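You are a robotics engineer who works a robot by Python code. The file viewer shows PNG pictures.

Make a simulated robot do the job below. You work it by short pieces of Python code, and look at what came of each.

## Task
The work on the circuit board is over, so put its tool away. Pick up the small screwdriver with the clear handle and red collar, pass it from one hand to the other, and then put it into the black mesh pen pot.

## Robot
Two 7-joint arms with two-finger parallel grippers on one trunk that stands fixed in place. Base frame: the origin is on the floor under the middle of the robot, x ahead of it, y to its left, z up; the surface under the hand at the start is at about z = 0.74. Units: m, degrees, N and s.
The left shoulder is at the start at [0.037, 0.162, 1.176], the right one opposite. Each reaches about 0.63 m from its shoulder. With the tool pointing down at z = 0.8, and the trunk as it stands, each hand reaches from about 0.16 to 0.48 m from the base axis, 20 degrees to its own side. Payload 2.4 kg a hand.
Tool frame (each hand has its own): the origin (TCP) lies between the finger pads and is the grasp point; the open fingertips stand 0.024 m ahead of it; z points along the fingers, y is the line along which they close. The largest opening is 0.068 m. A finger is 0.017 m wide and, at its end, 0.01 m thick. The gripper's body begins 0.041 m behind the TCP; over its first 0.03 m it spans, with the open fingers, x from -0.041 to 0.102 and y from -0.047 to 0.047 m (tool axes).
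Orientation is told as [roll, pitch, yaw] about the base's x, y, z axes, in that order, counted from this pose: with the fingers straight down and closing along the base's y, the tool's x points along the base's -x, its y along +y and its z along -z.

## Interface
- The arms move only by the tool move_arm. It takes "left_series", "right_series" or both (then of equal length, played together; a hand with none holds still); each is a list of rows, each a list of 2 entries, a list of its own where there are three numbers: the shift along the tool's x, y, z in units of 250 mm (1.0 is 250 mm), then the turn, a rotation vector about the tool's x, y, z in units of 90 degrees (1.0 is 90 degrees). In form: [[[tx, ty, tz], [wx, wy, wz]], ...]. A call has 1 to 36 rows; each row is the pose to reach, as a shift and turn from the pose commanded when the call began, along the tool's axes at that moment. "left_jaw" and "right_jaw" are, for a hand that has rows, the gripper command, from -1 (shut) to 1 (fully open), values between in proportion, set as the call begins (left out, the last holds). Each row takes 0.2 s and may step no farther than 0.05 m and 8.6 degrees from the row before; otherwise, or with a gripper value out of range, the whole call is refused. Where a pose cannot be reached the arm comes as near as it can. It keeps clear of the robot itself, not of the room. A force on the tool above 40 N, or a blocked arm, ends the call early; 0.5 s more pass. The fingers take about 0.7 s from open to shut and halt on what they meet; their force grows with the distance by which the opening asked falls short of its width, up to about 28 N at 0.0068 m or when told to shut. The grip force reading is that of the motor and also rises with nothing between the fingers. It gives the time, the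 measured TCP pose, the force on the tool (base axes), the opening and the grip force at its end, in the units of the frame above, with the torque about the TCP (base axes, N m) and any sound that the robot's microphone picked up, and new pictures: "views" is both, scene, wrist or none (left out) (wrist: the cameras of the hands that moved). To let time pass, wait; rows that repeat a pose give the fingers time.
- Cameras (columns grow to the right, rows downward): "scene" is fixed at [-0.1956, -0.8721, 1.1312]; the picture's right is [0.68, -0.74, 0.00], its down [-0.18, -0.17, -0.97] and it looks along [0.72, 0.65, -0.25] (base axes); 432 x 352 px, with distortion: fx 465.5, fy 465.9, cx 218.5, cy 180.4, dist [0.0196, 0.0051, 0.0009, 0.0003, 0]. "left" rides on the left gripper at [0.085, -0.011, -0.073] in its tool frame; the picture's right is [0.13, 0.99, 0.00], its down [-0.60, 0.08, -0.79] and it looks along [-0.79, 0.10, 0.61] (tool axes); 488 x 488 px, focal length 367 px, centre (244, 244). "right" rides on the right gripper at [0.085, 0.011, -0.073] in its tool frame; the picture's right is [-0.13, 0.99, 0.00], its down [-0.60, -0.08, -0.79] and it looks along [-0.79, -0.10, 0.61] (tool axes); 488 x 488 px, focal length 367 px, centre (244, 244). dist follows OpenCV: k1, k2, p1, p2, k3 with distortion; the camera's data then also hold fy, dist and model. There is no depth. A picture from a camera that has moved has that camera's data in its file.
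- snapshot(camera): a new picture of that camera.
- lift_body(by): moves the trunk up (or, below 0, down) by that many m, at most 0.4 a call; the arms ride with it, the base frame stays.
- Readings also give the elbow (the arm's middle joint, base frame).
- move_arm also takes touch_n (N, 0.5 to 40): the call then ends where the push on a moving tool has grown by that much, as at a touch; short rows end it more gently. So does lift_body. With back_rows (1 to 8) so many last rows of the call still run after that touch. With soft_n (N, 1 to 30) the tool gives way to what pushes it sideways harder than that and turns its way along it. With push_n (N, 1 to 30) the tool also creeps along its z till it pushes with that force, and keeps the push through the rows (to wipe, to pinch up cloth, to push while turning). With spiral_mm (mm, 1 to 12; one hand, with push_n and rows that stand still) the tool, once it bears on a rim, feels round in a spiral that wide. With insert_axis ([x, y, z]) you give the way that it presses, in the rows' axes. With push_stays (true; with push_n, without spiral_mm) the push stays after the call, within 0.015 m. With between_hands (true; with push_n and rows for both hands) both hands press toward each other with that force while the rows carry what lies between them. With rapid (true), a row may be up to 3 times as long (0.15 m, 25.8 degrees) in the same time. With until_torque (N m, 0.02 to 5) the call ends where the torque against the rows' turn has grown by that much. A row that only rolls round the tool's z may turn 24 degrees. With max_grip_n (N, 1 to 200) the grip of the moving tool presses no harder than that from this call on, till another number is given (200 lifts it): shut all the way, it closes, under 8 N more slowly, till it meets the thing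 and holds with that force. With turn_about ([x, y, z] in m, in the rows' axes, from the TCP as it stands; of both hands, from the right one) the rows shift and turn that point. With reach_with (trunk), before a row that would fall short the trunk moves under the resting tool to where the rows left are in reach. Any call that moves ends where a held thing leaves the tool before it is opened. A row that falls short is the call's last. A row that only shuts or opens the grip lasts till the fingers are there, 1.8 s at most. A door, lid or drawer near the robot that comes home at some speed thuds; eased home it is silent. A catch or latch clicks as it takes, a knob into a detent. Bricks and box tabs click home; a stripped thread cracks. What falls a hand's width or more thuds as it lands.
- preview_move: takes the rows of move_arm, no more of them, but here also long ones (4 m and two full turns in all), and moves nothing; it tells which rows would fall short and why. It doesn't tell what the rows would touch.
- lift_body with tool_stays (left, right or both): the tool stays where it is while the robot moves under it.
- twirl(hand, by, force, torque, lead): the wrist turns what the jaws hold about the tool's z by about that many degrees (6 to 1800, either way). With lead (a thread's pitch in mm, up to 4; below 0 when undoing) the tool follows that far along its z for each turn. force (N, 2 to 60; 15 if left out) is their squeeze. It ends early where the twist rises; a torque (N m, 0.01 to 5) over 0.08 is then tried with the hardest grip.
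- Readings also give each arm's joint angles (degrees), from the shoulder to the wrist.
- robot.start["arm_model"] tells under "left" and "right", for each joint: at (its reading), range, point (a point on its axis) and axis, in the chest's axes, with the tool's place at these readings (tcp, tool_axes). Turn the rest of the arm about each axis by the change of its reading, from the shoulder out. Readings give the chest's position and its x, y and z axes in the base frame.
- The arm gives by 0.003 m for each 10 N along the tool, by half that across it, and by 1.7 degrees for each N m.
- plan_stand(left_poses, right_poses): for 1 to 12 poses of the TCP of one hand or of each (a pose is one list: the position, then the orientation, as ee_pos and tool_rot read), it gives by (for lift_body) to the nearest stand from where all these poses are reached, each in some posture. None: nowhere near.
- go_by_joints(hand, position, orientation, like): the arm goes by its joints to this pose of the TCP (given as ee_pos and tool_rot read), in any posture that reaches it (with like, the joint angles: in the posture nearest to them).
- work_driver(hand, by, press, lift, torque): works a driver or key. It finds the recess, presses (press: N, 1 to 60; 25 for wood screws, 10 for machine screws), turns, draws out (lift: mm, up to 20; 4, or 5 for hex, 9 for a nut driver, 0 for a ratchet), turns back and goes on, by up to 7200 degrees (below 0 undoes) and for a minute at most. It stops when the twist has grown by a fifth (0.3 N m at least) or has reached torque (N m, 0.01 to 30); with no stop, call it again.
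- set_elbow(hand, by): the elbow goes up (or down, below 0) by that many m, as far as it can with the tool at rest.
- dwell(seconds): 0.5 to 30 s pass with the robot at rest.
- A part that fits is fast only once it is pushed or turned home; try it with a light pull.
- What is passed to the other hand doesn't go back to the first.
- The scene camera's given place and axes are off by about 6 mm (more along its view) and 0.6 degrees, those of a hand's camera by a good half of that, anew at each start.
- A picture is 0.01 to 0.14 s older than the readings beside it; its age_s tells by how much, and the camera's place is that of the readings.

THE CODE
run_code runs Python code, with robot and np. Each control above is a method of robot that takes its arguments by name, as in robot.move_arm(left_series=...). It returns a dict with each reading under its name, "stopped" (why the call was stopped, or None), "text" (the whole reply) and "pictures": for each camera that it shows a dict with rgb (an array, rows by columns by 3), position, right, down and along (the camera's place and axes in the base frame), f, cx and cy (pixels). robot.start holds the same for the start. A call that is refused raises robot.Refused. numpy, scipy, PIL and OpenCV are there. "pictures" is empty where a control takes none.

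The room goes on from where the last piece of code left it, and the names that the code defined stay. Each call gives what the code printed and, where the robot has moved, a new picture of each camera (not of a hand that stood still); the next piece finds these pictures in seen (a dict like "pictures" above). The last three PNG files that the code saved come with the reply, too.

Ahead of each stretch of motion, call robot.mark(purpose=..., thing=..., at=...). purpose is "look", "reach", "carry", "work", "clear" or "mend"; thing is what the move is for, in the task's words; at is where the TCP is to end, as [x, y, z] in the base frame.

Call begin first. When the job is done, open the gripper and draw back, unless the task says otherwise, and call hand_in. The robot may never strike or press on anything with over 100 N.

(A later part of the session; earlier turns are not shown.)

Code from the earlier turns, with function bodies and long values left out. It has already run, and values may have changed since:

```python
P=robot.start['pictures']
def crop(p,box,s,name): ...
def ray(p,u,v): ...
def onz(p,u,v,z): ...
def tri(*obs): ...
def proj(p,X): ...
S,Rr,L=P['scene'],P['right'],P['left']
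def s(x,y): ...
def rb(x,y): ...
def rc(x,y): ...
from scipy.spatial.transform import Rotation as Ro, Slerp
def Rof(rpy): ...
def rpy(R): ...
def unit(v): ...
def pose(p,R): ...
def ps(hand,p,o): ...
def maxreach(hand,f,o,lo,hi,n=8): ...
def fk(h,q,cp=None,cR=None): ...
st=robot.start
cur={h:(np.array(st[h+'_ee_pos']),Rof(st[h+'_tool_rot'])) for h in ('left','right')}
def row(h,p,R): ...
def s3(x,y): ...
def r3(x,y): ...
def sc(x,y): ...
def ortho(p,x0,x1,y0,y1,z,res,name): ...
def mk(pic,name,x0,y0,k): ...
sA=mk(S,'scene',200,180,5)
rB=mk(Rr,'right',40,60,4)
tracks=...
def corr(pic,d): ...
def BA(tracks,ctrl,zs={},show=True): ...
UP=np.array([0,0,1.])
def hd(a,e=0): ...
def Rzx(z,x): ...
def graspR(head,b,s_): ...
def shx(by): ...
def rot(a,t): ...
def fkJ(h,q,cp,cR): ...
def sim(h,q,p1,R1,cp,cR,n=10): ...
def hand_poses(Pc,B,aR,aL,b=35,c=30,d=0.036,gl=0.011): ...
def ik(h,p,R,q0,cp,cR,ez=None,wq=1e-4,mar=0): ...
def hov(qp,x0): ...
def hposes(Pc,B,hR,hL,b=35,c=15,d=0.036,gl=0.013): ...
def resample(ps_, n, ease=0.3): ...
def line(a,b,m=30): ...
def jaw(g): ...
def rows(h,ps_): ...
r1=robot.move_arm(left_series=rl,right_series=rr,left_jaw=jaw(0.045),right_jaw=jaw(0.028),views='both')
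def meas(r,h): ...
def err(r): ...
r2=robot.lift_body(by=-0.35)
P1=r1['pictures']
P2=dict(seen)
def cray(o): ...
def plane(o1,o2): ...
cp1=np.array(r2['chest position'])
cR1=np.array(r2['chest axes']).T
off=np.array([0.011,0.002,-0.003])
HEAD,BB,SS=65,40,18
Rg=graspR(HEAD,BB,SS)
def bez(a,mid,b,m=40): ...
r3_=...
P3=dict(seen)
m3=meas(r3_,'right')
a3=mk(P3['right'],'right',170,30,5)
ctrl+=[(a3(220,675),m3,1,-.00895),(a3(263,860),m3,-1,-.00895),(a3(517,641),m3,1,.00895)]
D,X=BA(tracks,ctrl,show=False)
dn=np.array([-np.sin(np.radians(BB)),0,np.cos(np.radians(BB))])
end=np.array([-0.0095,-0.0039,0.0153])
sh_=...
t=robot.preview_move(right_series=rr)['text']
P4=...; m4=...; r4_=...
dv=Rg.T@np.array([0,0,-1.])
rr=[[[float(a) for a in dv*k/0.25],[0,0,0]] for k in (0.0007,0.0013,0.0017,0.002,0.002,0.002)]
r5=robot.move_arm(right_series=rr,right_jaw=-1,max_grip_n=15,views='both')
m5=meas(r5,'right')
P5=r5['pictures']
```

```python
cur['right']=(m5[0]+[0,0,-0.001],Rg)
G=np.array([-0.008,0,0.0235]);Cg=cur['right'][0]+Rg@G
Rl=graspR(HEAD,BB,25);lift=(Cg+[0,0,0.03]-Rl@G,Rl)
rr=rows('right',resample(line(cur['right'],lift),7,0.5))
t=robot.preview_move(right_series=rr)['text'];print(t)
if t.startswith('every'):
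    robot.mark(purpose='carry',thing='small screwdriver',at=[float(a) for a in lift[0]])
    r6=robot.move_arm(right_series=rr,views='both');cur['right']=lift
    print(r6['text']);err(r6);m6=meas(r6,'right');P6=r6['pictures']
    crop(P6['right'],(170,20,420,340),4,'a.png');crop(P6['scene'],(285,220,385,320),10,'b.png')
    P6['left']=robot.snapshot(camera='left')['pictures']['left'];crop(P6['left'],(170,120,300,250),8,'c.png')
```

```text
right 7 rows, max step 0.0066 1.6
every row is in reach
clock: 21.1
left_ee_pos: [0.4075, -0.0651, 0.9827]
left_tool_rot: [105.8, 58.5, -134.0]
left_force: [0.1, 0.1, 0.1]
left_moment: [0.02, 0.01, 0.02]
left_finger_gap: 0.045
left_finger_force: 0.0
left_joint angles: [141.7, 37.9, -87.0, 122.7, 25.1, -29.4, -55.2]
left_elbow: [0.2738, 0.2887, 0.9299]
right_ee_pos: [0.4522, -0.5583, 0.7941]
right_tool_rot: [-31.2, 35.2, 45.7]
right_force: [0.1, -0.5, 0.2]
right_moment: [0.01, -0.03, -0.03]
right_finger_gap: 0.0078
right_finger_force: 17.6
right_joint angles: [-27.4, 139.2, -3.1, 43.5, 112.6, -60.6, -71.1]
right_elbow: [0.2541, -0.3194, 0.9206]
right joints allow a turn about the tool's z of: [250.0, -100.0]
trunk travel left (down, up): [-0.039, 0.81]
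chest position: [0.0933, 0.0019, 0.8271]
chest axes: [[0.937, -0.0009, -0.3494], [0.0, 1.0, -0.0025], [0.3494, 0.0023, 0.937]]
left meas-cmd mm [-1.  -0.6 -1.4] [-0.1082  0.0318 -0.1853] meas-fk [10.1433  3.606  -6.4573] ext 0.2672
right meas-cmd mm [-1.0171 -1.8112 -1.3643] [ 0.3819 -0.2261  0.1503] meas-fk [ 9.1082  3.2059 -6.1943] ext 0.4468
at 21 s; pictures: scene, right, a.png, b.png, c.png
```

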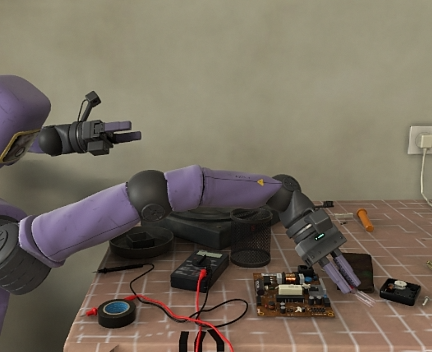

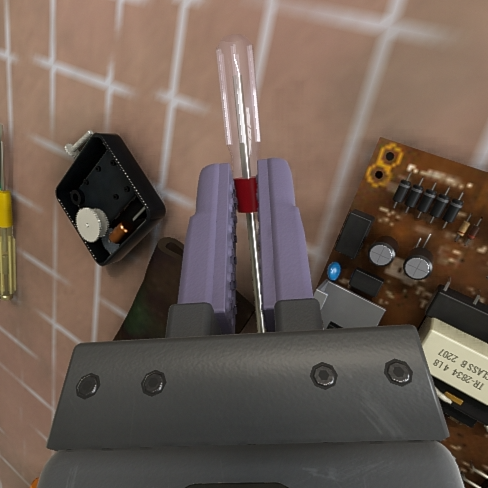

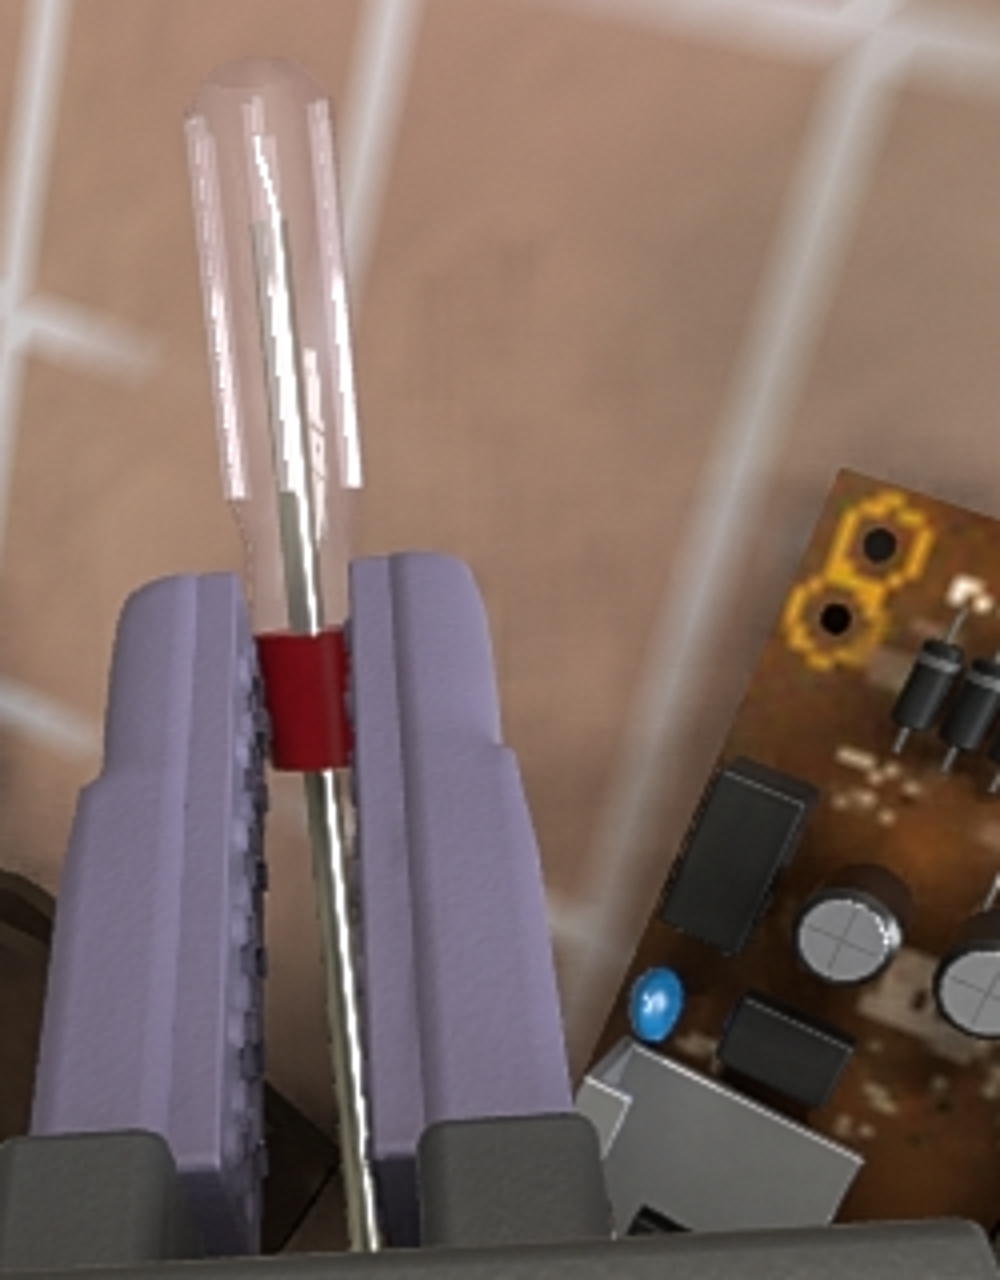

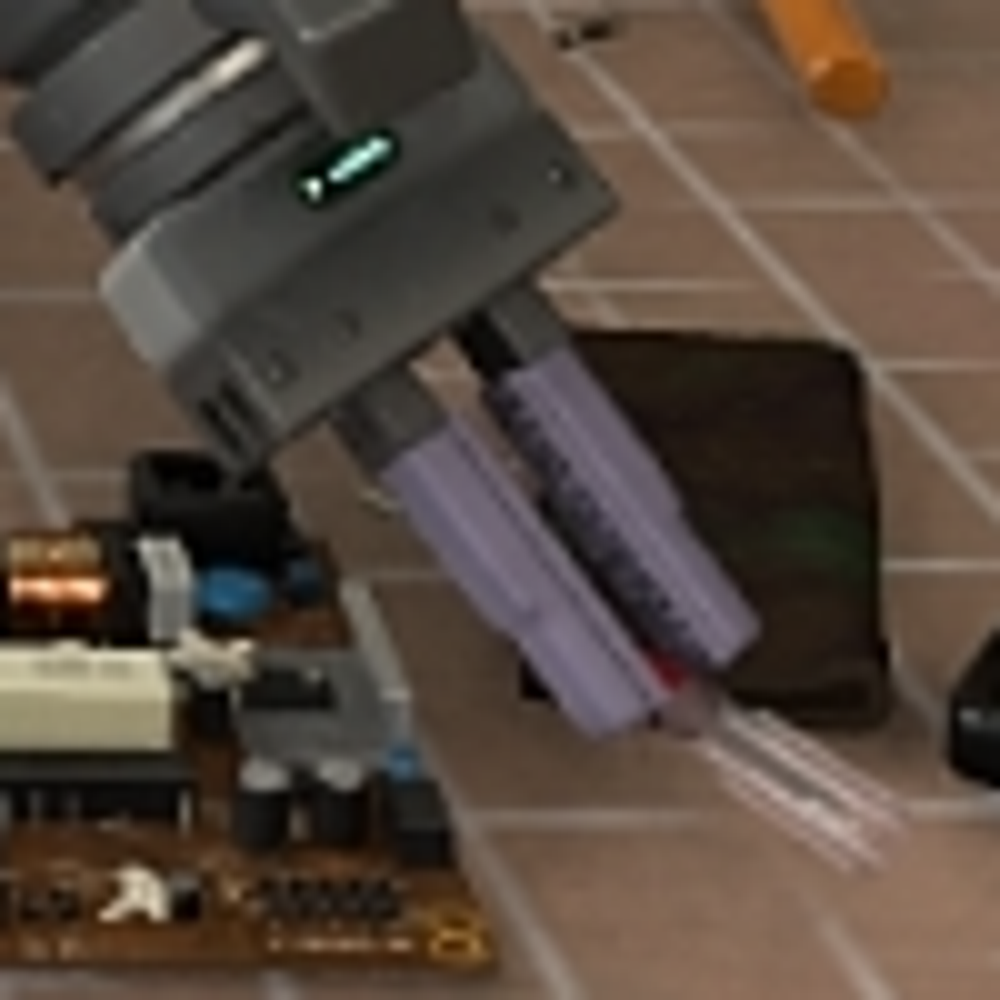

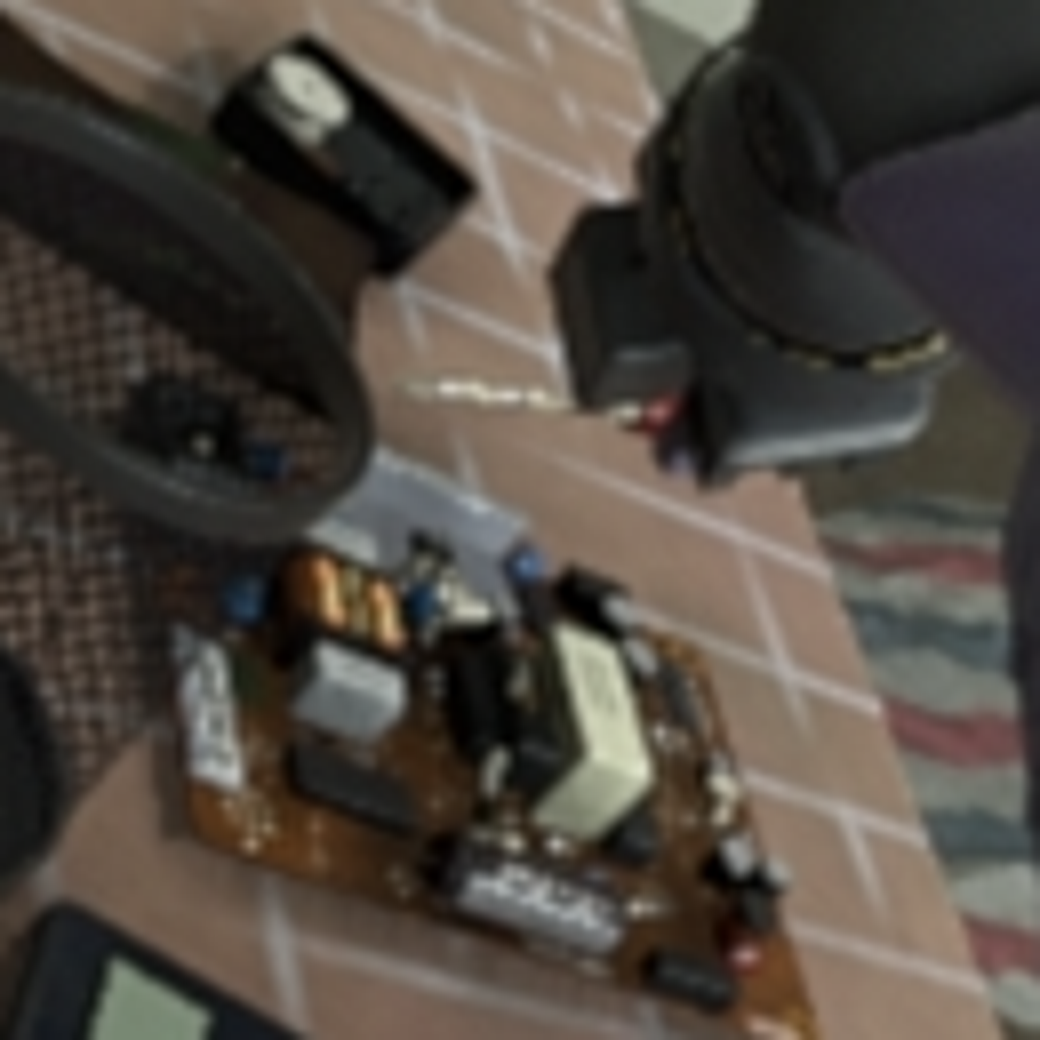

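```python
l8=mk(P6['left'],'left',170,120,8)
def onaxis(o,p0,a):
    c,d=cray(o);A=np.array([a,-d]).T;s_=np.linalg.lstsq(A,c-p0,rcond=None)[0];return s_[0],np.linalg.norm(A@s_-(c-p0))
Bt=np.array([np.cos(np.radians(40)),0,np.sin(np.radians(40))])
Cc=m6[0]+m6[1]@[-0.0105,0,0.0232]
print('tip',onaxis(l8(400,385),Cc,-m6[1]@Bt),'collar front',onaxis(l8(640,415),Cc,-m6[1]@Bt))
Sc,Rc_=corr(S,D['scene']),corr(Rr,D['right'])
for z in (0.832,0.835,0.838):
    print(z,np.array([onz(Rc_,*rB(*p)[2:],z) for p in [(805,500),(1049,505),(926,408),(926,601)]])[:,:2].ravel(),np.array([onz(Sc,*sA(*p)[2:],z)[:2] for p in [(150,175),(363,175),(256,138),(256,208)]]).ravel())
potc=np.array([0.501,-0.333])
cur['left']=(np.array([0.4105,-0.064,0.984]),cur['left'][1])
for yaw in (-54,-58):
  for e in (0,-8,-15):
    for k in (0.045,0.04,0.035,0.03,0.025,0.02,0.015):
        R=Rzx(hd(yaw,e),UP);p=np.r_[potc,0.855]-hd(-57)*k
        t=robot.preview_move(left_series=[row('left',p-hd(-57)*0.04+[0,0,.1],R),row('left',p,R)])['text']
        if not t.startswith('every'): break
    print(yaw,e,k,t[:170])
```

```text
tip (np.float64(0.0785360200145327), np.float64(0.0025331817997960066)) collar front (np.float64(-0.0003345227196298692), np.float64(0.003937908343941729))
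0.832 [ 0.494  -0.3721  0.5064 -0.2923  0.4605 -0.3301  0.5478 -0.3356] [ 0.4774 -0.3004  0.5339 -0.363   0.543  -0.3022  0.475  -0.3555]
0.835 [ 0.4912 -0.3717  0.5035 -0.2926  0.458  -0.3301  0.5445 -0.3356] [ 0.4707 -0.3061  0.5267 -0.3681  0.5357 -0.3079  0.4683 -0.3607]
0.838 [ 0.4884 -0.3714  0.5005 -0.2929  0.4554 -0.3301  0.5413 -0.3355] [ 0.464  -0.3119  0.5194 -0.3732  0.5283 -0.3136  0.4616 -0.3659]
-54 0 0.035 left hand would fall short: row 2 (row 2: joint 2 at its end (1 is at the shoulder); short by 0.008 m and 0.0 degrees; no clear posture reaches the last pose from here; w
-54 -8 0.035 left hand would fall short: row 2 (row 2: joint 2 at its end (1 is at the shoulder); short by 0.017 m and 0.0 degrees; no clear posture reaches the last pose from here; w
-54 -15 0.045 left hand would fall short: row 2 (row 2: joint 2 at its end (1 is at the shoulder); short by 0.005 m and 0.0 degrees; no clear posture reaches the last pose from here; i
-58 0 0.03 left hand would fall short: row 2 (row 2: joint 2 at its end (1 is at the shoulder); short by 0.011 m and 0.0 degrees; no clear posture reaches the last pose from here; w
-58 -8 0.035 left hand would fall short: row 2 (row 2: joint 2 at its end (1 is at the shoulder); short by 0.008 m and 0.0 degrees; no clear posture reaches the last pose from here; w
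-58 -15 0.04 left hand would fall short: row 2 (row 2: joint 2 at its end (1 is at the shoulder); short by 0.011 m and 0.0 degrees; no clear posture reaches the last pose from here; w
at 21 s; pictures: scene
```

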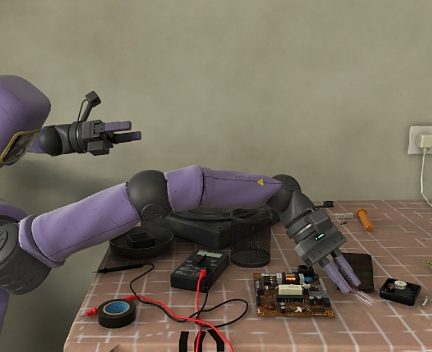

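```python
from scipy.spatial import cKDTree
G=np.array([-0.0105,0,0.0232])
def boxpts(x0,x1,y0,y1,z0,z1,d=0.003):
    g=[np.linspace(a,b,max(2,int((b-a)/d)+1)) for a,b in ((x0,x1),(y0,y1),(z0,z1))];return np.stack(np.meshgrid(*g),-1).reshape(-1,3)
def handpts(p,R,gap):
    g=gap/2
    Q=np.vstack([boxpts(-.0085,.0085,g,g+.01,-.0,.024,.002),boxpts(-.0085,.0085,-g-.01,-g,-.0,.024,.002),boxpts(-.01,.01,g,g+.013,-.045,0),boxpts(-.01,.01,-g-.013,-g,-.045,0),
      boxpts(-.018,.018,-.047,.047,-.085,-.041,.005),boxpts(-.041,-.018,-.025,.025,-.08,-.045,.005),boxpts(.07,.11,-.028,.028,-.105,-.06,.008),boxpts(-.035,.035,-.035,.035,-.2,-.085,.01)])
    return p+Q@R.T
qR6=np.array(r6['right_joint angles']);qL6=np.array(r6['left_joint angles'])
for Pc,Bh,Be,hR,hL in (([0.46,-0.17,0.97],70,52,45,-62),([0.455,-0.17,0.96],70,52,55,-62),([0.455,-0.17,0.96],70,52,62,-62),([0.455,-0.17,0.96],72,56,52,-62)):
    HR,HL,az=hposes(np.array(Pc),hd(Bh,Be),hR,hL,b=40,c=18,gl=0.014)
    mid=np.array([0.52,-0.47,1.02])
    path=resample(bez(cur['right'],mid,HR),30,0.2)
    q=qR6;mz=9;ex=0;js=[]
    for p,R in path:
        q,i=sim('right',q,p-off,R,cp1,cR1,1);mz=min(mz,i['minz']);ex=max(ex,i['err']);js.append(q.round())
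    dmin=cKDTree(handpts(*HR,0.008)).query(handpts(*HL,0.03))[0].min()
    print(Pc,Bh,Be,hR,hL,round(az),q.round(),mz,ex,'gap',dmin.round(4),'HL',HL[0],Ro.from_matrix(HL[1]@cur['left'][1].T).as_rotvec(degrees=True).round(),'wrist',HR[0]-HR[1][:,2]*.166)
    print(robot.preview_move(right_series=rows('right',path))['text'])
print(np.array(js)[::2])
```

```text
[0.46, -0.17, 0.97] 70 52 45 -62 95 [ 19. 103.  27. 114. -10.  20. -72.] 0.887 0 gap 0.0105 HL [ 0.4604 -0.1373  0.997 ] [ 2.  1. -1.] wrist [ 0.3283 -0.3059  0.9609]
right 30 rows, max step 0.0202 6.3
every row is in reach
[0.455, -0.17, 0.96] 70 52 55 -62 107 [ 16. 107.  24. 106.   8.  34. -82.] 0.893 0 gap 0.011 HL [ 0.4554 -0.1373  0.987 ] [ 2.  1. -1.] wrist [ 0.3465 -0.3253  0.9589]
right 30 rows, max step 0.02 6.5
every row is in reach
[0.455, -0.17, 0.96] 70 52 62 -62 115 [ 12. 114.  21.  98.  21.  46. -87.] 0.914 0 gap 0.0114 HL [ 0.4554 -0.1373  0.987 ] [ 2.  1. -1.] wrist [ 0.3658 -0.3372  0.9624]
right 30 rows, max step 0.0199 6.6
every row is in reach
[0.455, -0.17, 0.96] 72 56 52 -62 105 [ 11. 101.  31. 110.   5.  28. -84.] 0.863 0 gap 0.0109 HL [ 0.4542 -0.1388  0.9888] [ 6. -2. -2.] wrist [ 0.3418 -0.3211  0.9435]
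right 30 rows, max step 0.02 6.4
every row is in reach
[[-25. 140.  -5.  48. 110. -59. -69.]
 [-17. 141.  -8.  57. 105. -53. -66.]
 [ -9. 144. -13.  68.  98. -46. -61.]
 [ -0. 147. -18.  79.  86. -36. -54.]
 [  8. 147. -19.  88.  68. -30. -44.]
 [ 16. 143. -18.  95.  47. -28. -37.]
 [ 24. 137. -16. 100.  31. -26. -37.]
 [ 32. 130. -15. 104.  19. -23. -39.]
 [ 39. 123. -15. 107.   9. -17. -43.]
 [ 45. 116. -15. 108.   1.  -9. -47.]
 [ 50. 109. -14. 109.  -5.   0. -52.]
 [ 51. 103. -10. 109. -10.   9. -56.]
 [ 39.  98.   5. 110. -12.  18. -61.]
 [ 21.  98.  22. 110.  -4.  23. -73.]
 [ 13. 100.  29. 110.   3.  27. -81.]]
at 21 s; pictures: scene
```

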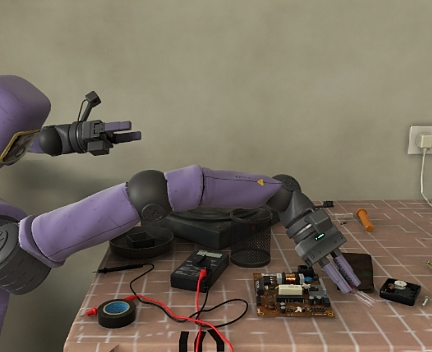

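```python
HR,HL,az=hposes(np.array([0.455,-0.17,0.965]),hd(70,52),55,-62,b=40,c=18,gl=0.014)
path=resample(bez(cur['right'],[0.50,-0.49,1.02],HR),30,0.2)
def potdist(Q): 
    r_=np.linalg.norm(Q[:,:2]-potc,axis=1);return np.sqrt(np.maximum(r_-0.043,0)**2+np.maximum(Q[:,2]-0.838,0)**2).min()
Lt=cKDTree(handpts(*meas(r6,'left'),0.045));dp=[];dl=[];zz=[]
for p,R in path:
    Q=np.vstack([handpts(p,R,0.008),[p+R@(G+k*Bt) for k in np.linspace(-0.08,0.052,20)]])
    dp.append(potdist(Q));dl.append(Lt.query(Q[::5])[0].min());zz.append(Q[:,2].min())
print(min(dp),min(dl),np.array(zz))
rr=rows('right',path);t=robot.preview_move(right_series=rr)['text'];print(t)
if t.startswith('every') and min(dp)>0.025 and min(dl)>0.025 and min(zz)>0.765:
    robot.mark(purpose='carry',thing='small screwdriver',at=[float(a) for a in HR[0]])
    r7=robot.move_arm(right_series=rr,views='both');cur['right']=HR
    print(r7['text']);err(r7);m7=meas(r7,'right');P7=r7['pictures']
    P7['left']=robot.snapshot(camera='left')['pictures']['left']
    crop(P7['left'],(100,60,400,330),4,'a.png');crop(P7['scene'],(80,80,240,220),7,'b.png')
```

```text
0.05990693097546028 0.0760294671254856 [0.7734 0.7811 0.7907 0.8019 0.8124 0.8235 0.8345 0.8445 0.8536 0.8619 0.8692 0.8759 0.8817 0.8869 0.8913 0.8952 0.8984 0.9012 0.9033 0.905  0.9061 0.9068 0.907  0.9068 0.9062 0.9054 0.9044 0.9034
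 0.9026 0.902 ]
right 30 rows, max step 0.0208 6.5
every row is in reach
clock: 28.3
left_ee_pos: [0.4074, -0.0651, 0.9828]
left_tool_rot: [105.8, 58.5, -134.0]
left_force: [0.2, 0.2, 0.0]
left_moment: [0.01, 0.0, 0.0]
left_finger_gap: 0.045
left_finger_force: 0.0
left_joint angles: [141.6, 37.8, -87.1, 122.5, 25.0, -29.4, -55.2]
left_elbow: [0.2742, 0.2891, 0.9273]
right_ee_pos: [0.4407, -0.19, 0.9735]
right_tool_rot: [107.3, 77.8, -17.2]
right_force: [0.4, 0.1, -0.2]
right_moment: [0.04, -0.05, 0.01]
right_finger_gap: 0.0078
right_finger_force: 17.5
right_joint angles: [21.4, 113.0, 14.7, 105.0, 21.7, 36.3, -93.0]
right_elbow: [0.1245, -0.3793, 0.9209]
right joints allow a turn about the tool's z of: [290.0, -100.0]
trunk travel left (down, up): [-0.039, 0.81]
chest position: [0.0927, 0.0023, 0.8272]
chest axes: [[0.9372, -0.001, -0.3488], [0.0, 1.0, -0.0029], [0.3488, 0.0027, 0.9372]]
left meas-cmd mm [-3.1 -1.1 -1.2] [-0.1082  0.0318 -0.1853] meas-fk [ 9.4387  3.2223 -6.17  ] ext 0.2678
right meas-cmd mm [ 0.8217 -1.5347 -0.3802] [ 0.0162 -0.2656  0.1587] meas-fk [12.0913  2.3357 -5.9112] ext 0.3219
at 28 s; pictures: scene, right, a.png, b.png
```

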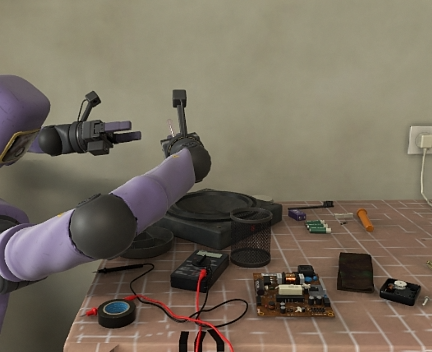

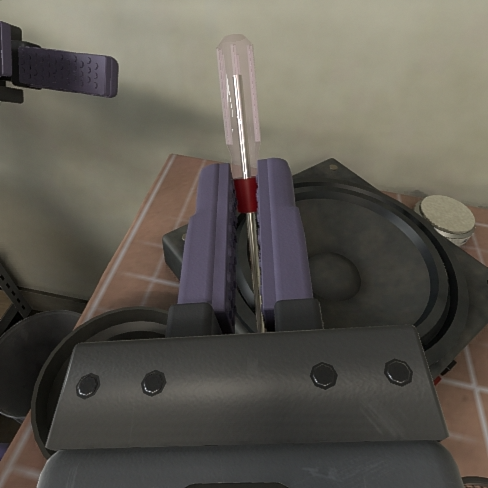

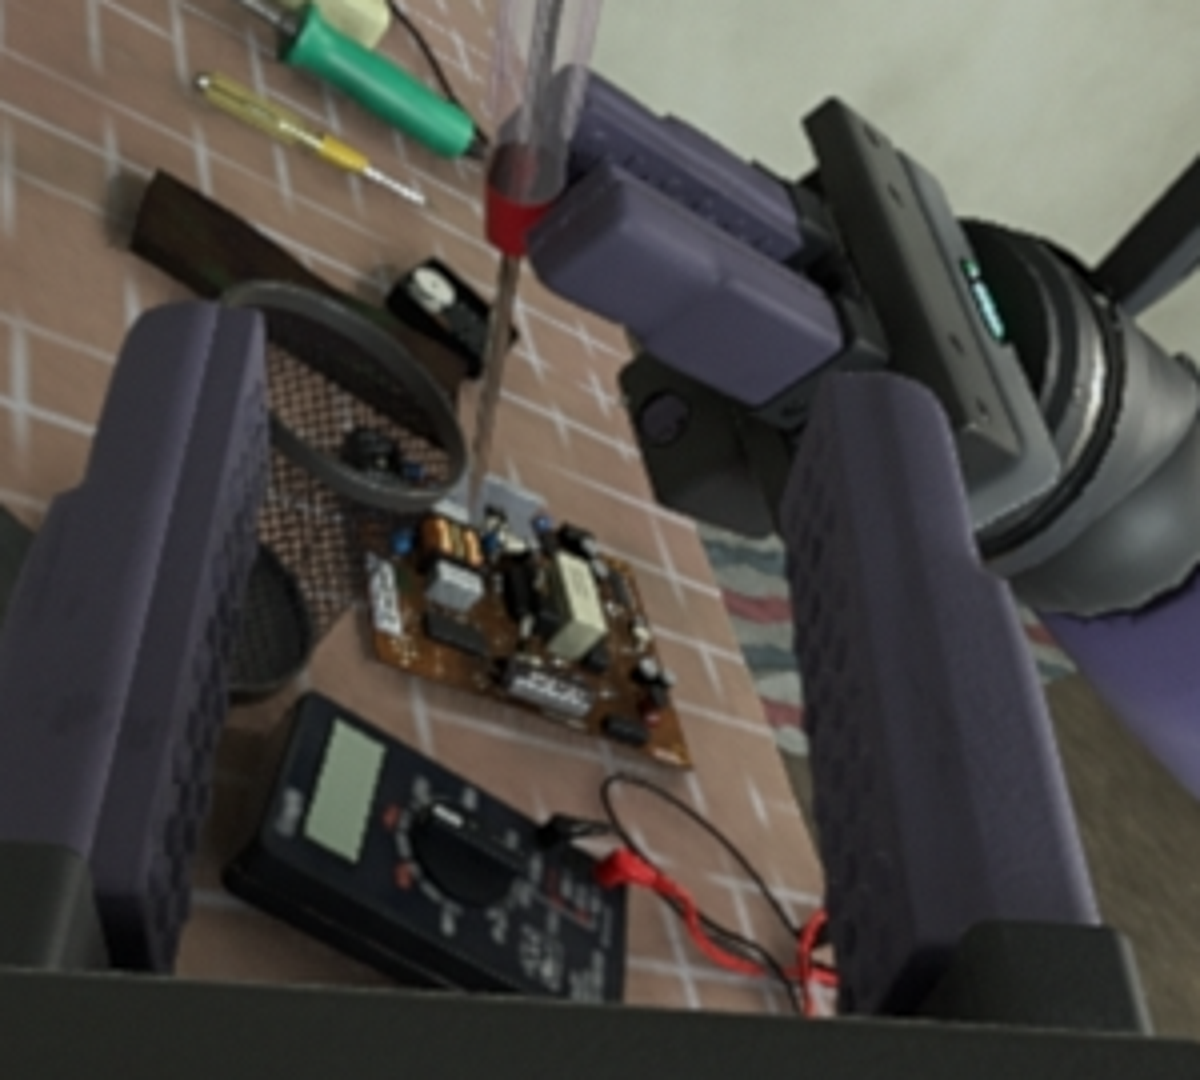

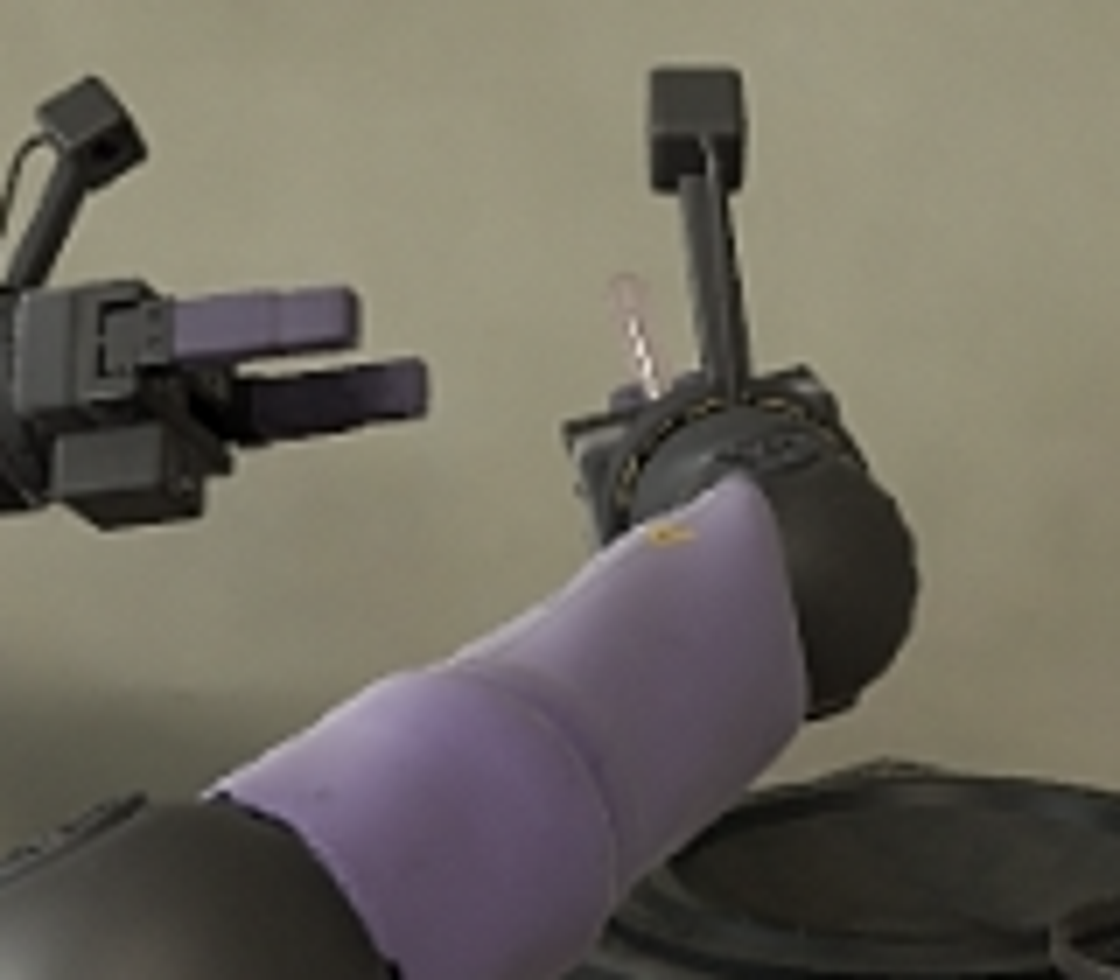

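```python
crop(P7['left'],(180,0,300,210),6,'a.png');crop(P7['right'],(190,20,300,340),4,'b.png')
Cc=m7[0]+m7[1]@G;Bw=m7[1]@Bt
for k in (0.051,0.018,0.006,-0.006,-0.05,-0.078):
    Q=Cc+k*Bw
    print(k,(proj(corr(P7['left'],D['left']),Q)+.5-[180,0])*6,(proj(corr(P7['right'],D['right']),Q)+.5-[190,20])*4,(proj(Sc,Q)+.5-[80,80])*7)
```

```text
0.051 [329.5005 159.6567] [203.0268 117.1187] [626.2454 288.6109]
0.018 [287.3529 513.0102] [239.8163 523.8016] [655.2209 384.6934]
0.006 [275.1905 614.9768] [252.2065 660.7673] [665.913  420.1554]
-0.006 [264.2973 706.3027] [264.1183 792.4436] [676.69   455.9024]
-0.05 [232.5192 972.7213] [ 304.1193 1234.6275] [716.9506 589.4795]
-0.078 [ 217.1183 1101.8383] [ 326.9315 1486.8018] [743.2012 676.6018]
at 28 s; pictures: a.png, b.png
```

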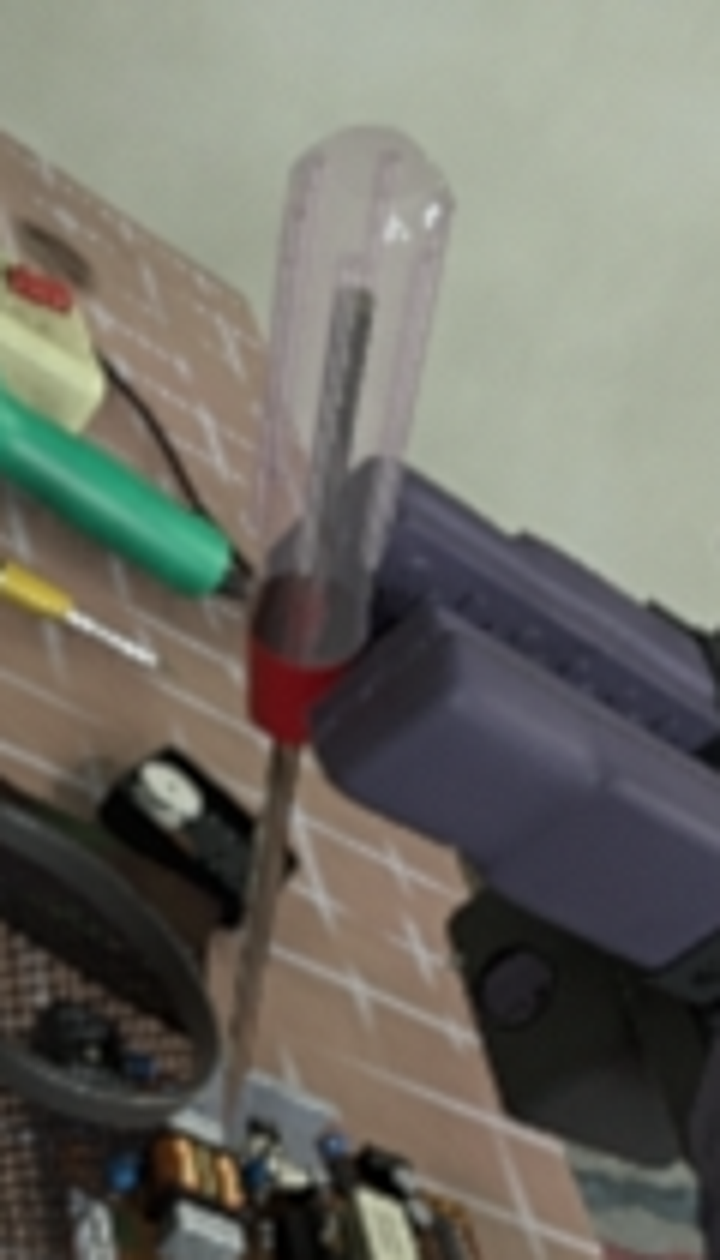

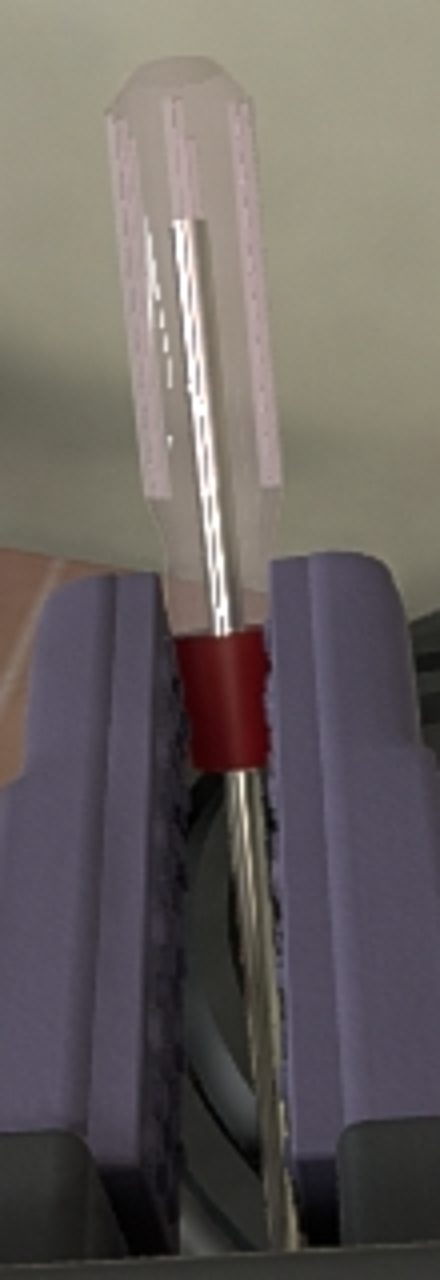

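```python
for r,Pk in ((st,P),(r1,P1),(r2,P2),(r3_,P3),(r4_,P4),(r5,P5),(r6,P6),(r7,P7)):
    for h in ('right','left'):
        if h in Pk:
            p,R=meas(r,h);print(h,R.T@(Pk[h]['position']-p),R.T@Pk[h]['along'],Pk[h]['position'],p)
sn=robot.snapshot(camera='left');print(sn['text'],sn['pictures']['left']['position'],robot.snapshot(camera='right')['pictures']['right']['position'])
```

```text
right [ 0.0849  0.0117 -0.0727] [-0.7855 -0.1015  0.6105] [ 0.1616 -0.3269  1.1909] [ 0.2465 -0.3385  1.1182]
left [ 0.0869 -0.0114 -0.0728] [-0.7868  0.1026  0.6085] [ 0.1869 -0.0641  1.2125] [ 0.2737 -0.0527  1.1395]
right [ 0.0846  0.0095 -0.0731] [-0.787  -0.1021  0.6084] [ 0.3227 -0.5186  1.2956] [ 0.3773 -0.5157  1.1976]
left [ 0.0846 -0.0103 -0.0728] [-0.7865  0.1042  0.6087] [0.4091 0.0324 1.3901] [ 0.4096 -0.0642  1.3332]
right [ 0.0848  0.0118 -0.0728] [-0.7876 -0.1024  0.6077] [ 0.3221 -0.5196  0.9468] [ 0.3787 -0.5174  0.8497]
left [ 0.0848 -0.0105 -0.0729] [-0.7862  0.1039  0.6092] [0.4083 0.0324 1.0409] [ 0.4085 -0.0645  0.9841]
right [ 0.0849  0.0102 -0.0727] [-0.7867 -0.1018  0.609 ] [ 0.4016 -0.5514  0.8807] [ 0.4497 -0.5535  0.7793]
left [ 0.0857 -0.01   -0.0734] [-0.7862  0.1006  0.6097] [0.4081 0.0332 1.0405] [ 0.4083 -0.0643  0.9829]
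right [ 0.0831  0.0105 -0.0742] [-0.7873 -0.1033  0.608 ] [ 0.4097 -0.5565  0.8703] [ 0.4552 -0.5595  0.7681]
right [ 0.0847  0.0089 -0.073 ] [-0.7867 -0.1014  0.609 ] [ 0.4097 -0.5561  0.8699] [ 0.4556 -0.5576  0.7675]
right [ 0.0849  0.0109 -0.0738] [-0.7862 -0.1029  0.6093] [ 0.3929 -0.551   0.89  ] [ 0.4522 -0.5583  0.7941]
left [ 0.0849 -0.0113 -0.0724] [-0.7863  0.1013  0.6095] [0.4085 0.0318 1.0391] [ 0.4075 -0.0651  0.9827]
right [ 0.0853  0.0101 -0.0729] [-0.7871 -0.1034  0.608 ] [ 0.3908 -0.2506  1.0543] [ 0.4407 -0.19    0.9735]
left [ 0.0848 -0.0112 -0.0724] [-0.7863  0.1011  0.6095] [0.4083 0.0318 1.0392] [ 0.4074 -0.0651  0.9828]
taken [0.4083 0.0318 1.0392] [ 0.3908 -0.2506  1.0543]
at 28 s; pictures: none, as the robot has not moved
```

```python
l6=mk(P7['left'],'left',180,0,6);a7=mk(P7['right'],'right',190,20,4)
def ctri(*obs): return tri(*[(corr(o[1],D[o[0]]),)+o[2:] for o in obs])
Pts=dict(butt=ctri(l6(373,160),a7(172,68)),rodend=ctri(l6(355,294),a7(190,220)),cback=ctri(l6(308,620),a7(222,632)),cfront=ctri(l6(294,707),a7(238,768)))
for n,(x,e) in Pts.items(): print(n,x,e,m7[1].T@(x-m7[0]))
pa,pb=plane(l6(355,294),l6(232,1100)),plane(a7(190,220),a7(285,1245))
Bw=unit(np.cross(pa[1],pb[1]));Bw*=np.sign(Bw[2]);print(Bw,m7[1].T@Bw)
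print('tip from rodend',onaxis(l6(229,1130),Pts['rodend'][0],-Bw),'butt',(Pts['butt'][0]-Pts['rodend'][0])@Bw)
Gp=Pts['rodend'][0]-0.001*Bw
eL=hd(-62);eL=unit(eL-Bw*(Bw@eL));c_=np.radians(18);RL=Rzx(-np.sin(c_)*Bw+np.cos(c_)*eL,Bw)
HL=(Gp-RL[:,2]*0.014,RL);print(HL[0],cKDTree(handpts(*m7,0.008)).query(handpts(*HL,0.028))[0].min())
cur['left']=meas(r7,'left')
path=resample(bez(cur['left'],HL[0]-0.045*RL[:,2],HL),10,0.45)
Rt=cKDTree(handpts(*m7,0.008));print([Rt.query(handpts(*a,0.035))[0].min().round(3) for a in path])
rl=rows('left',path);print(robot.preview_move(left_series=rl)['text'])
```

```text
butt [ 0.4635 -0.1405  1.0079] [0.0007, 0.0007] [ 0.0321 -0.0024  0.0558]
rodend [ 0.4614 -0.1474  0.999 ] [0.0006, 0.0006] [ 0.0234 -0.0021  0.0484]
cback [ 0.4543 -0.1663  0.9721] [0.0005, 0.0005] [-0.0026 -0.0027  0.0271]
cfront [ 0.4521 -0.1735  0.9627] [0.0003, 0.0003] [-0.0118 -0.0022  0.0194]
[0.1997 0.5703 0.7968] [0.7741 0.0018 0.633 ]
tip from rodend (np.float64(0.12341317528839327), np.float64(0.00026960847186498503)) butt 0.011452036760724501
[ 0.454  -0.136   0.9969] 0.01637159820888889
[np.float64(0.073), np.float64(0.067), np.float64(0.059), np.float64(0.049), np.float64(0.038), np.float64(0.028), np.float64(0.022), np.float64(0.019), np.float64(0.018), np.float64(0.018)]
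left 10 rows, max step 0.0129 0.5
every row is in reach
at 28 s; pictures: scene
```

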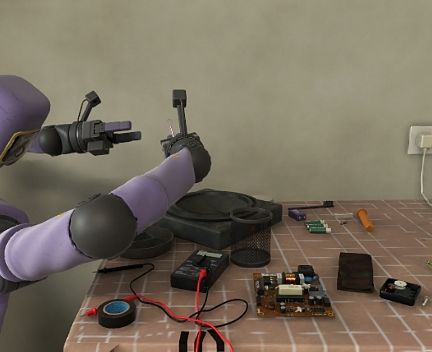

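```python
Gp=Pts['rodend'][0]-0.004*Bw;HL=(Gp-RL[:,2]*0.0135,RL)
rl=rows('left',resample(bez(cur['left'],HL[0]-0.045*RL[:,2],HL),10,0.45))
robot.mark(purpose='reach',thing='small screwdriver',at=[float(a) for a in HL[0]])
r8=robot.move_arm(left_series=rl,left_jaw=jaw(0.028),views='both');cur['left']=HL
print(r8['text']);err(r8);m8=meas(r8,'left');P8=r8['pictures']
P8['right']=robot.snapshot(camera='right')['pictures']['right']
crop(P8['left'],(140,100,350,320),5,'a.png');crop(P8['right'],(100,0,330,230),5,'b.png')
```

```text
left 10 rows, max step 0.0131 0.5
clock: 30.8
left_ee_pos: [0.4557, -0.1369, 0.9947]
left_tool_rot: [100.4, 60.2, -139.7]
left_force: [0.3, -0.1, -0.3]
left_moment: [-0.03, -0.02, -0.01]
left_finger_gap: 0.0276
left_finger_force: 0.1
left_joint angles: [144.4, 18.3, -92.6, 97.2, 29.5, -20.5, -58.7]
left_elbow: [0.2954, 0.213, 0.9544]
right_ee_pos: [0.4397, -0.1875, 0.9724]
right_tool_rot: [107.3, 77.8, -17.2]
right_force: [0.2, -0.6, -0.2]
right_moment: [-0.01, 0.01, 0.02]
right_finger_gap: 0.0078
right_finger_force: 17.4
right_joint angles: [21.4, 113.0, 14.8, 105.2, 21.8, 36.0, -93.0]
right_elbow: [0.1245, -0.3793, 0.9209]
left joints allow a turn about the tool's z of: [210.0, -320.0]
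trunk travel left (down, up): [-0.039, 0.81]
chest position: [0.0929, 0.0019, 0.8271]
chest axes: [[0.9371, -0.0009, -0.3491], [0.0, 1.0, -0.0025], [0.3491, 0.0023, 0.9371]]
left meas-cmd mm [2.051  1.2759 0.1401] [0.1596 0.2358 0.217 ] meas-fk [11.9022  4.8306 -6.1828] ext 0.3439
right meas-cmd mm [-0.1783  0.9653 -1.4802] [ 0.0162 -0.2656  0.1587] meas-fk [10.9018  4.578  -6.9753] ext 0.3213
at 31 s; pictures: scene, left, a.png, b.png
```

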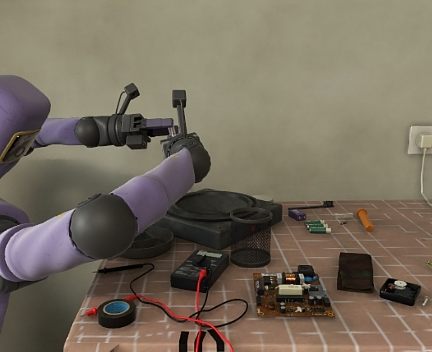

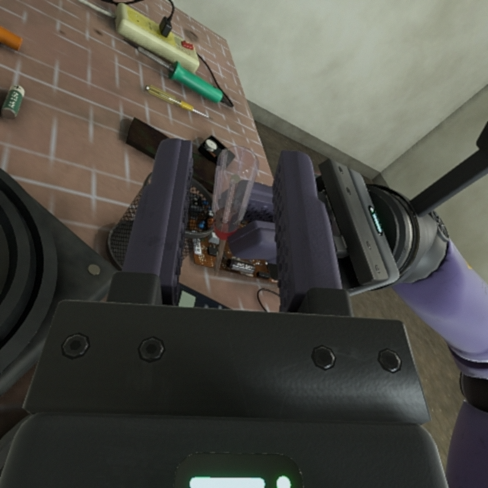

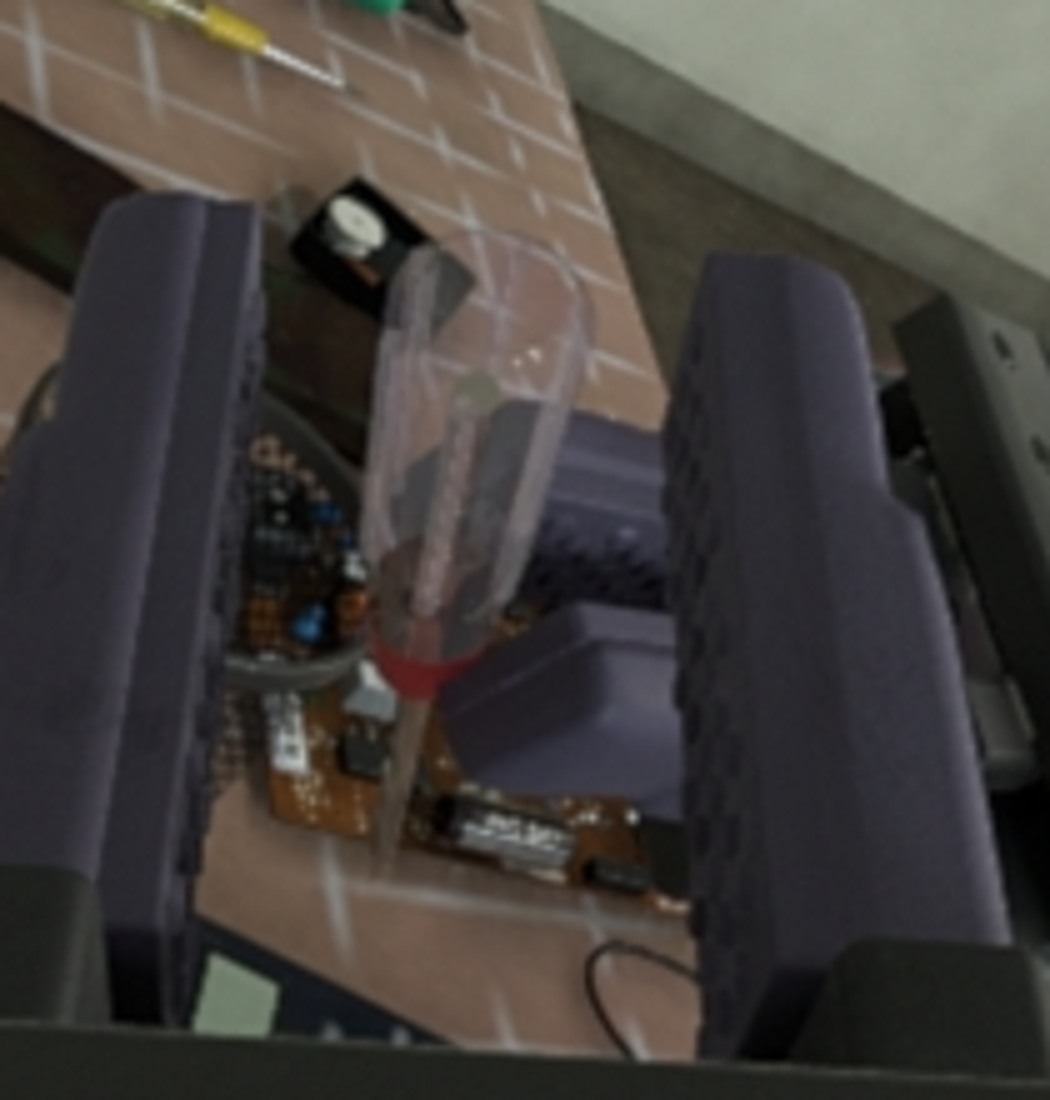

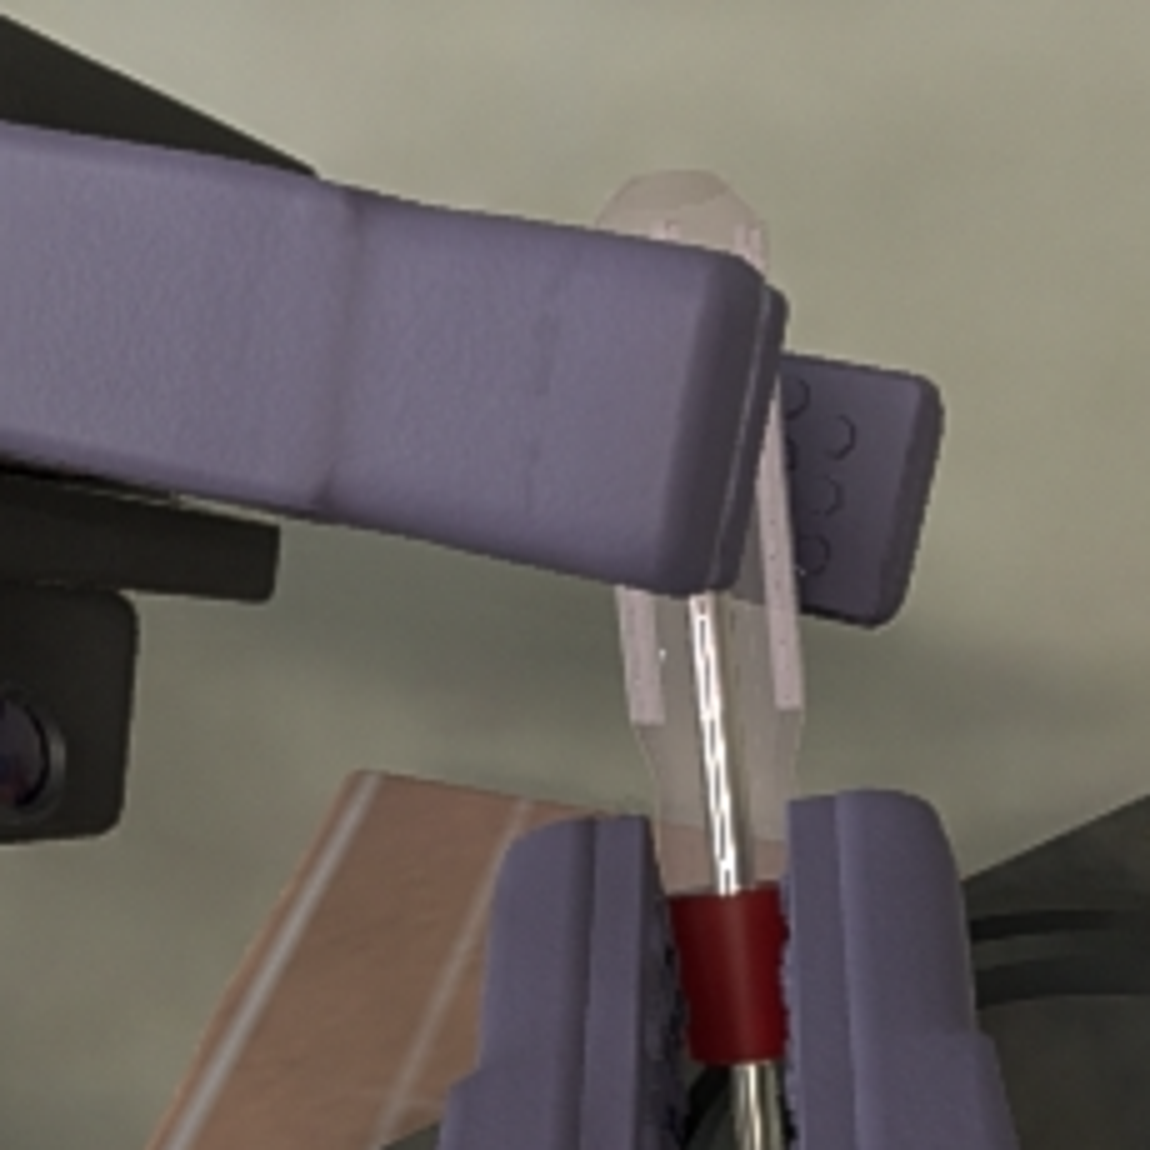

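```python
d_=np.array([0,0.0006,0.001]);HL2=(HL[0]+RL@d_,RL)
robot.mark(purpose='reach',thing='small screwdriver',at=[float(a) for a in HL2[0]])
r9=robot.move_arm(left_series=[[[float(a) for a in d_*k/0.25],[0,0,0]] for k in (0.5,1,1,1,1)],left_jaw=-1,max_grip_n=20,views='both');cur['left']=HL2
print(r9['text']);m9=meas(r9,'left');P9=r9['pictures']
P9['right']=robot.snapshot(camera='right')['pictures']['right']
crop(P9['left'],(140,100,350,320),4,'a.png');crop(P9['right'],(100,0,330,230),4,'b.png')
```

```text
clock: 32.7
left_ee_pos: [0.4549, -0.1392, 0.9949]
left_tool_rot: [100.4, 60.4, -139.9]
left_force: [-0.8, 1.0, -1.1]
left_mean force: [-0.79, 1.26, -0.16]
left_moment: [0.02, 0.06, -0.01]
left_finger_gap: 0.0115
left_finger_force: 17.5
left_joint angles: [144.6, 18.0, -92.8, 96.8, 29.6, -20.1, -58.9]
left_elbow: [0.2958, 0.2133, 0.9528]
right_ee_pos: [0.4398, -0.188, 0.9725]
right_tool_rot: [107.5, 77.8, -17.2]
right_force: [0.4, -0.7, -0.1]
right_mean force: [0.88, -1.49, 0.6]
right_moment: [0.02, 0.01, -0.04]
right_finger_gap: 0.0078
right_finger_force: 18.0
right_joint angles: [21.4, 113.0, 14.8, 105.2, 21.8, 36.0, -93.0]
right_elbow: [0.1245, -0.3793, 0.9209]
left joints allow a turn about the tool's z of: [210.0, -320.0]
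trunk travel left (down, up): [-0.039, 0.81]
chest position: [0.0926, 0.0016, 0.827]
chest axes: [[0.9371, -0.0008, -0.3491], [0.0, 1.0, -0.0024], [0.3491, 0.0023, 0.9371]]
at 33 s; pictures: scene, left, a.png, b.png
```

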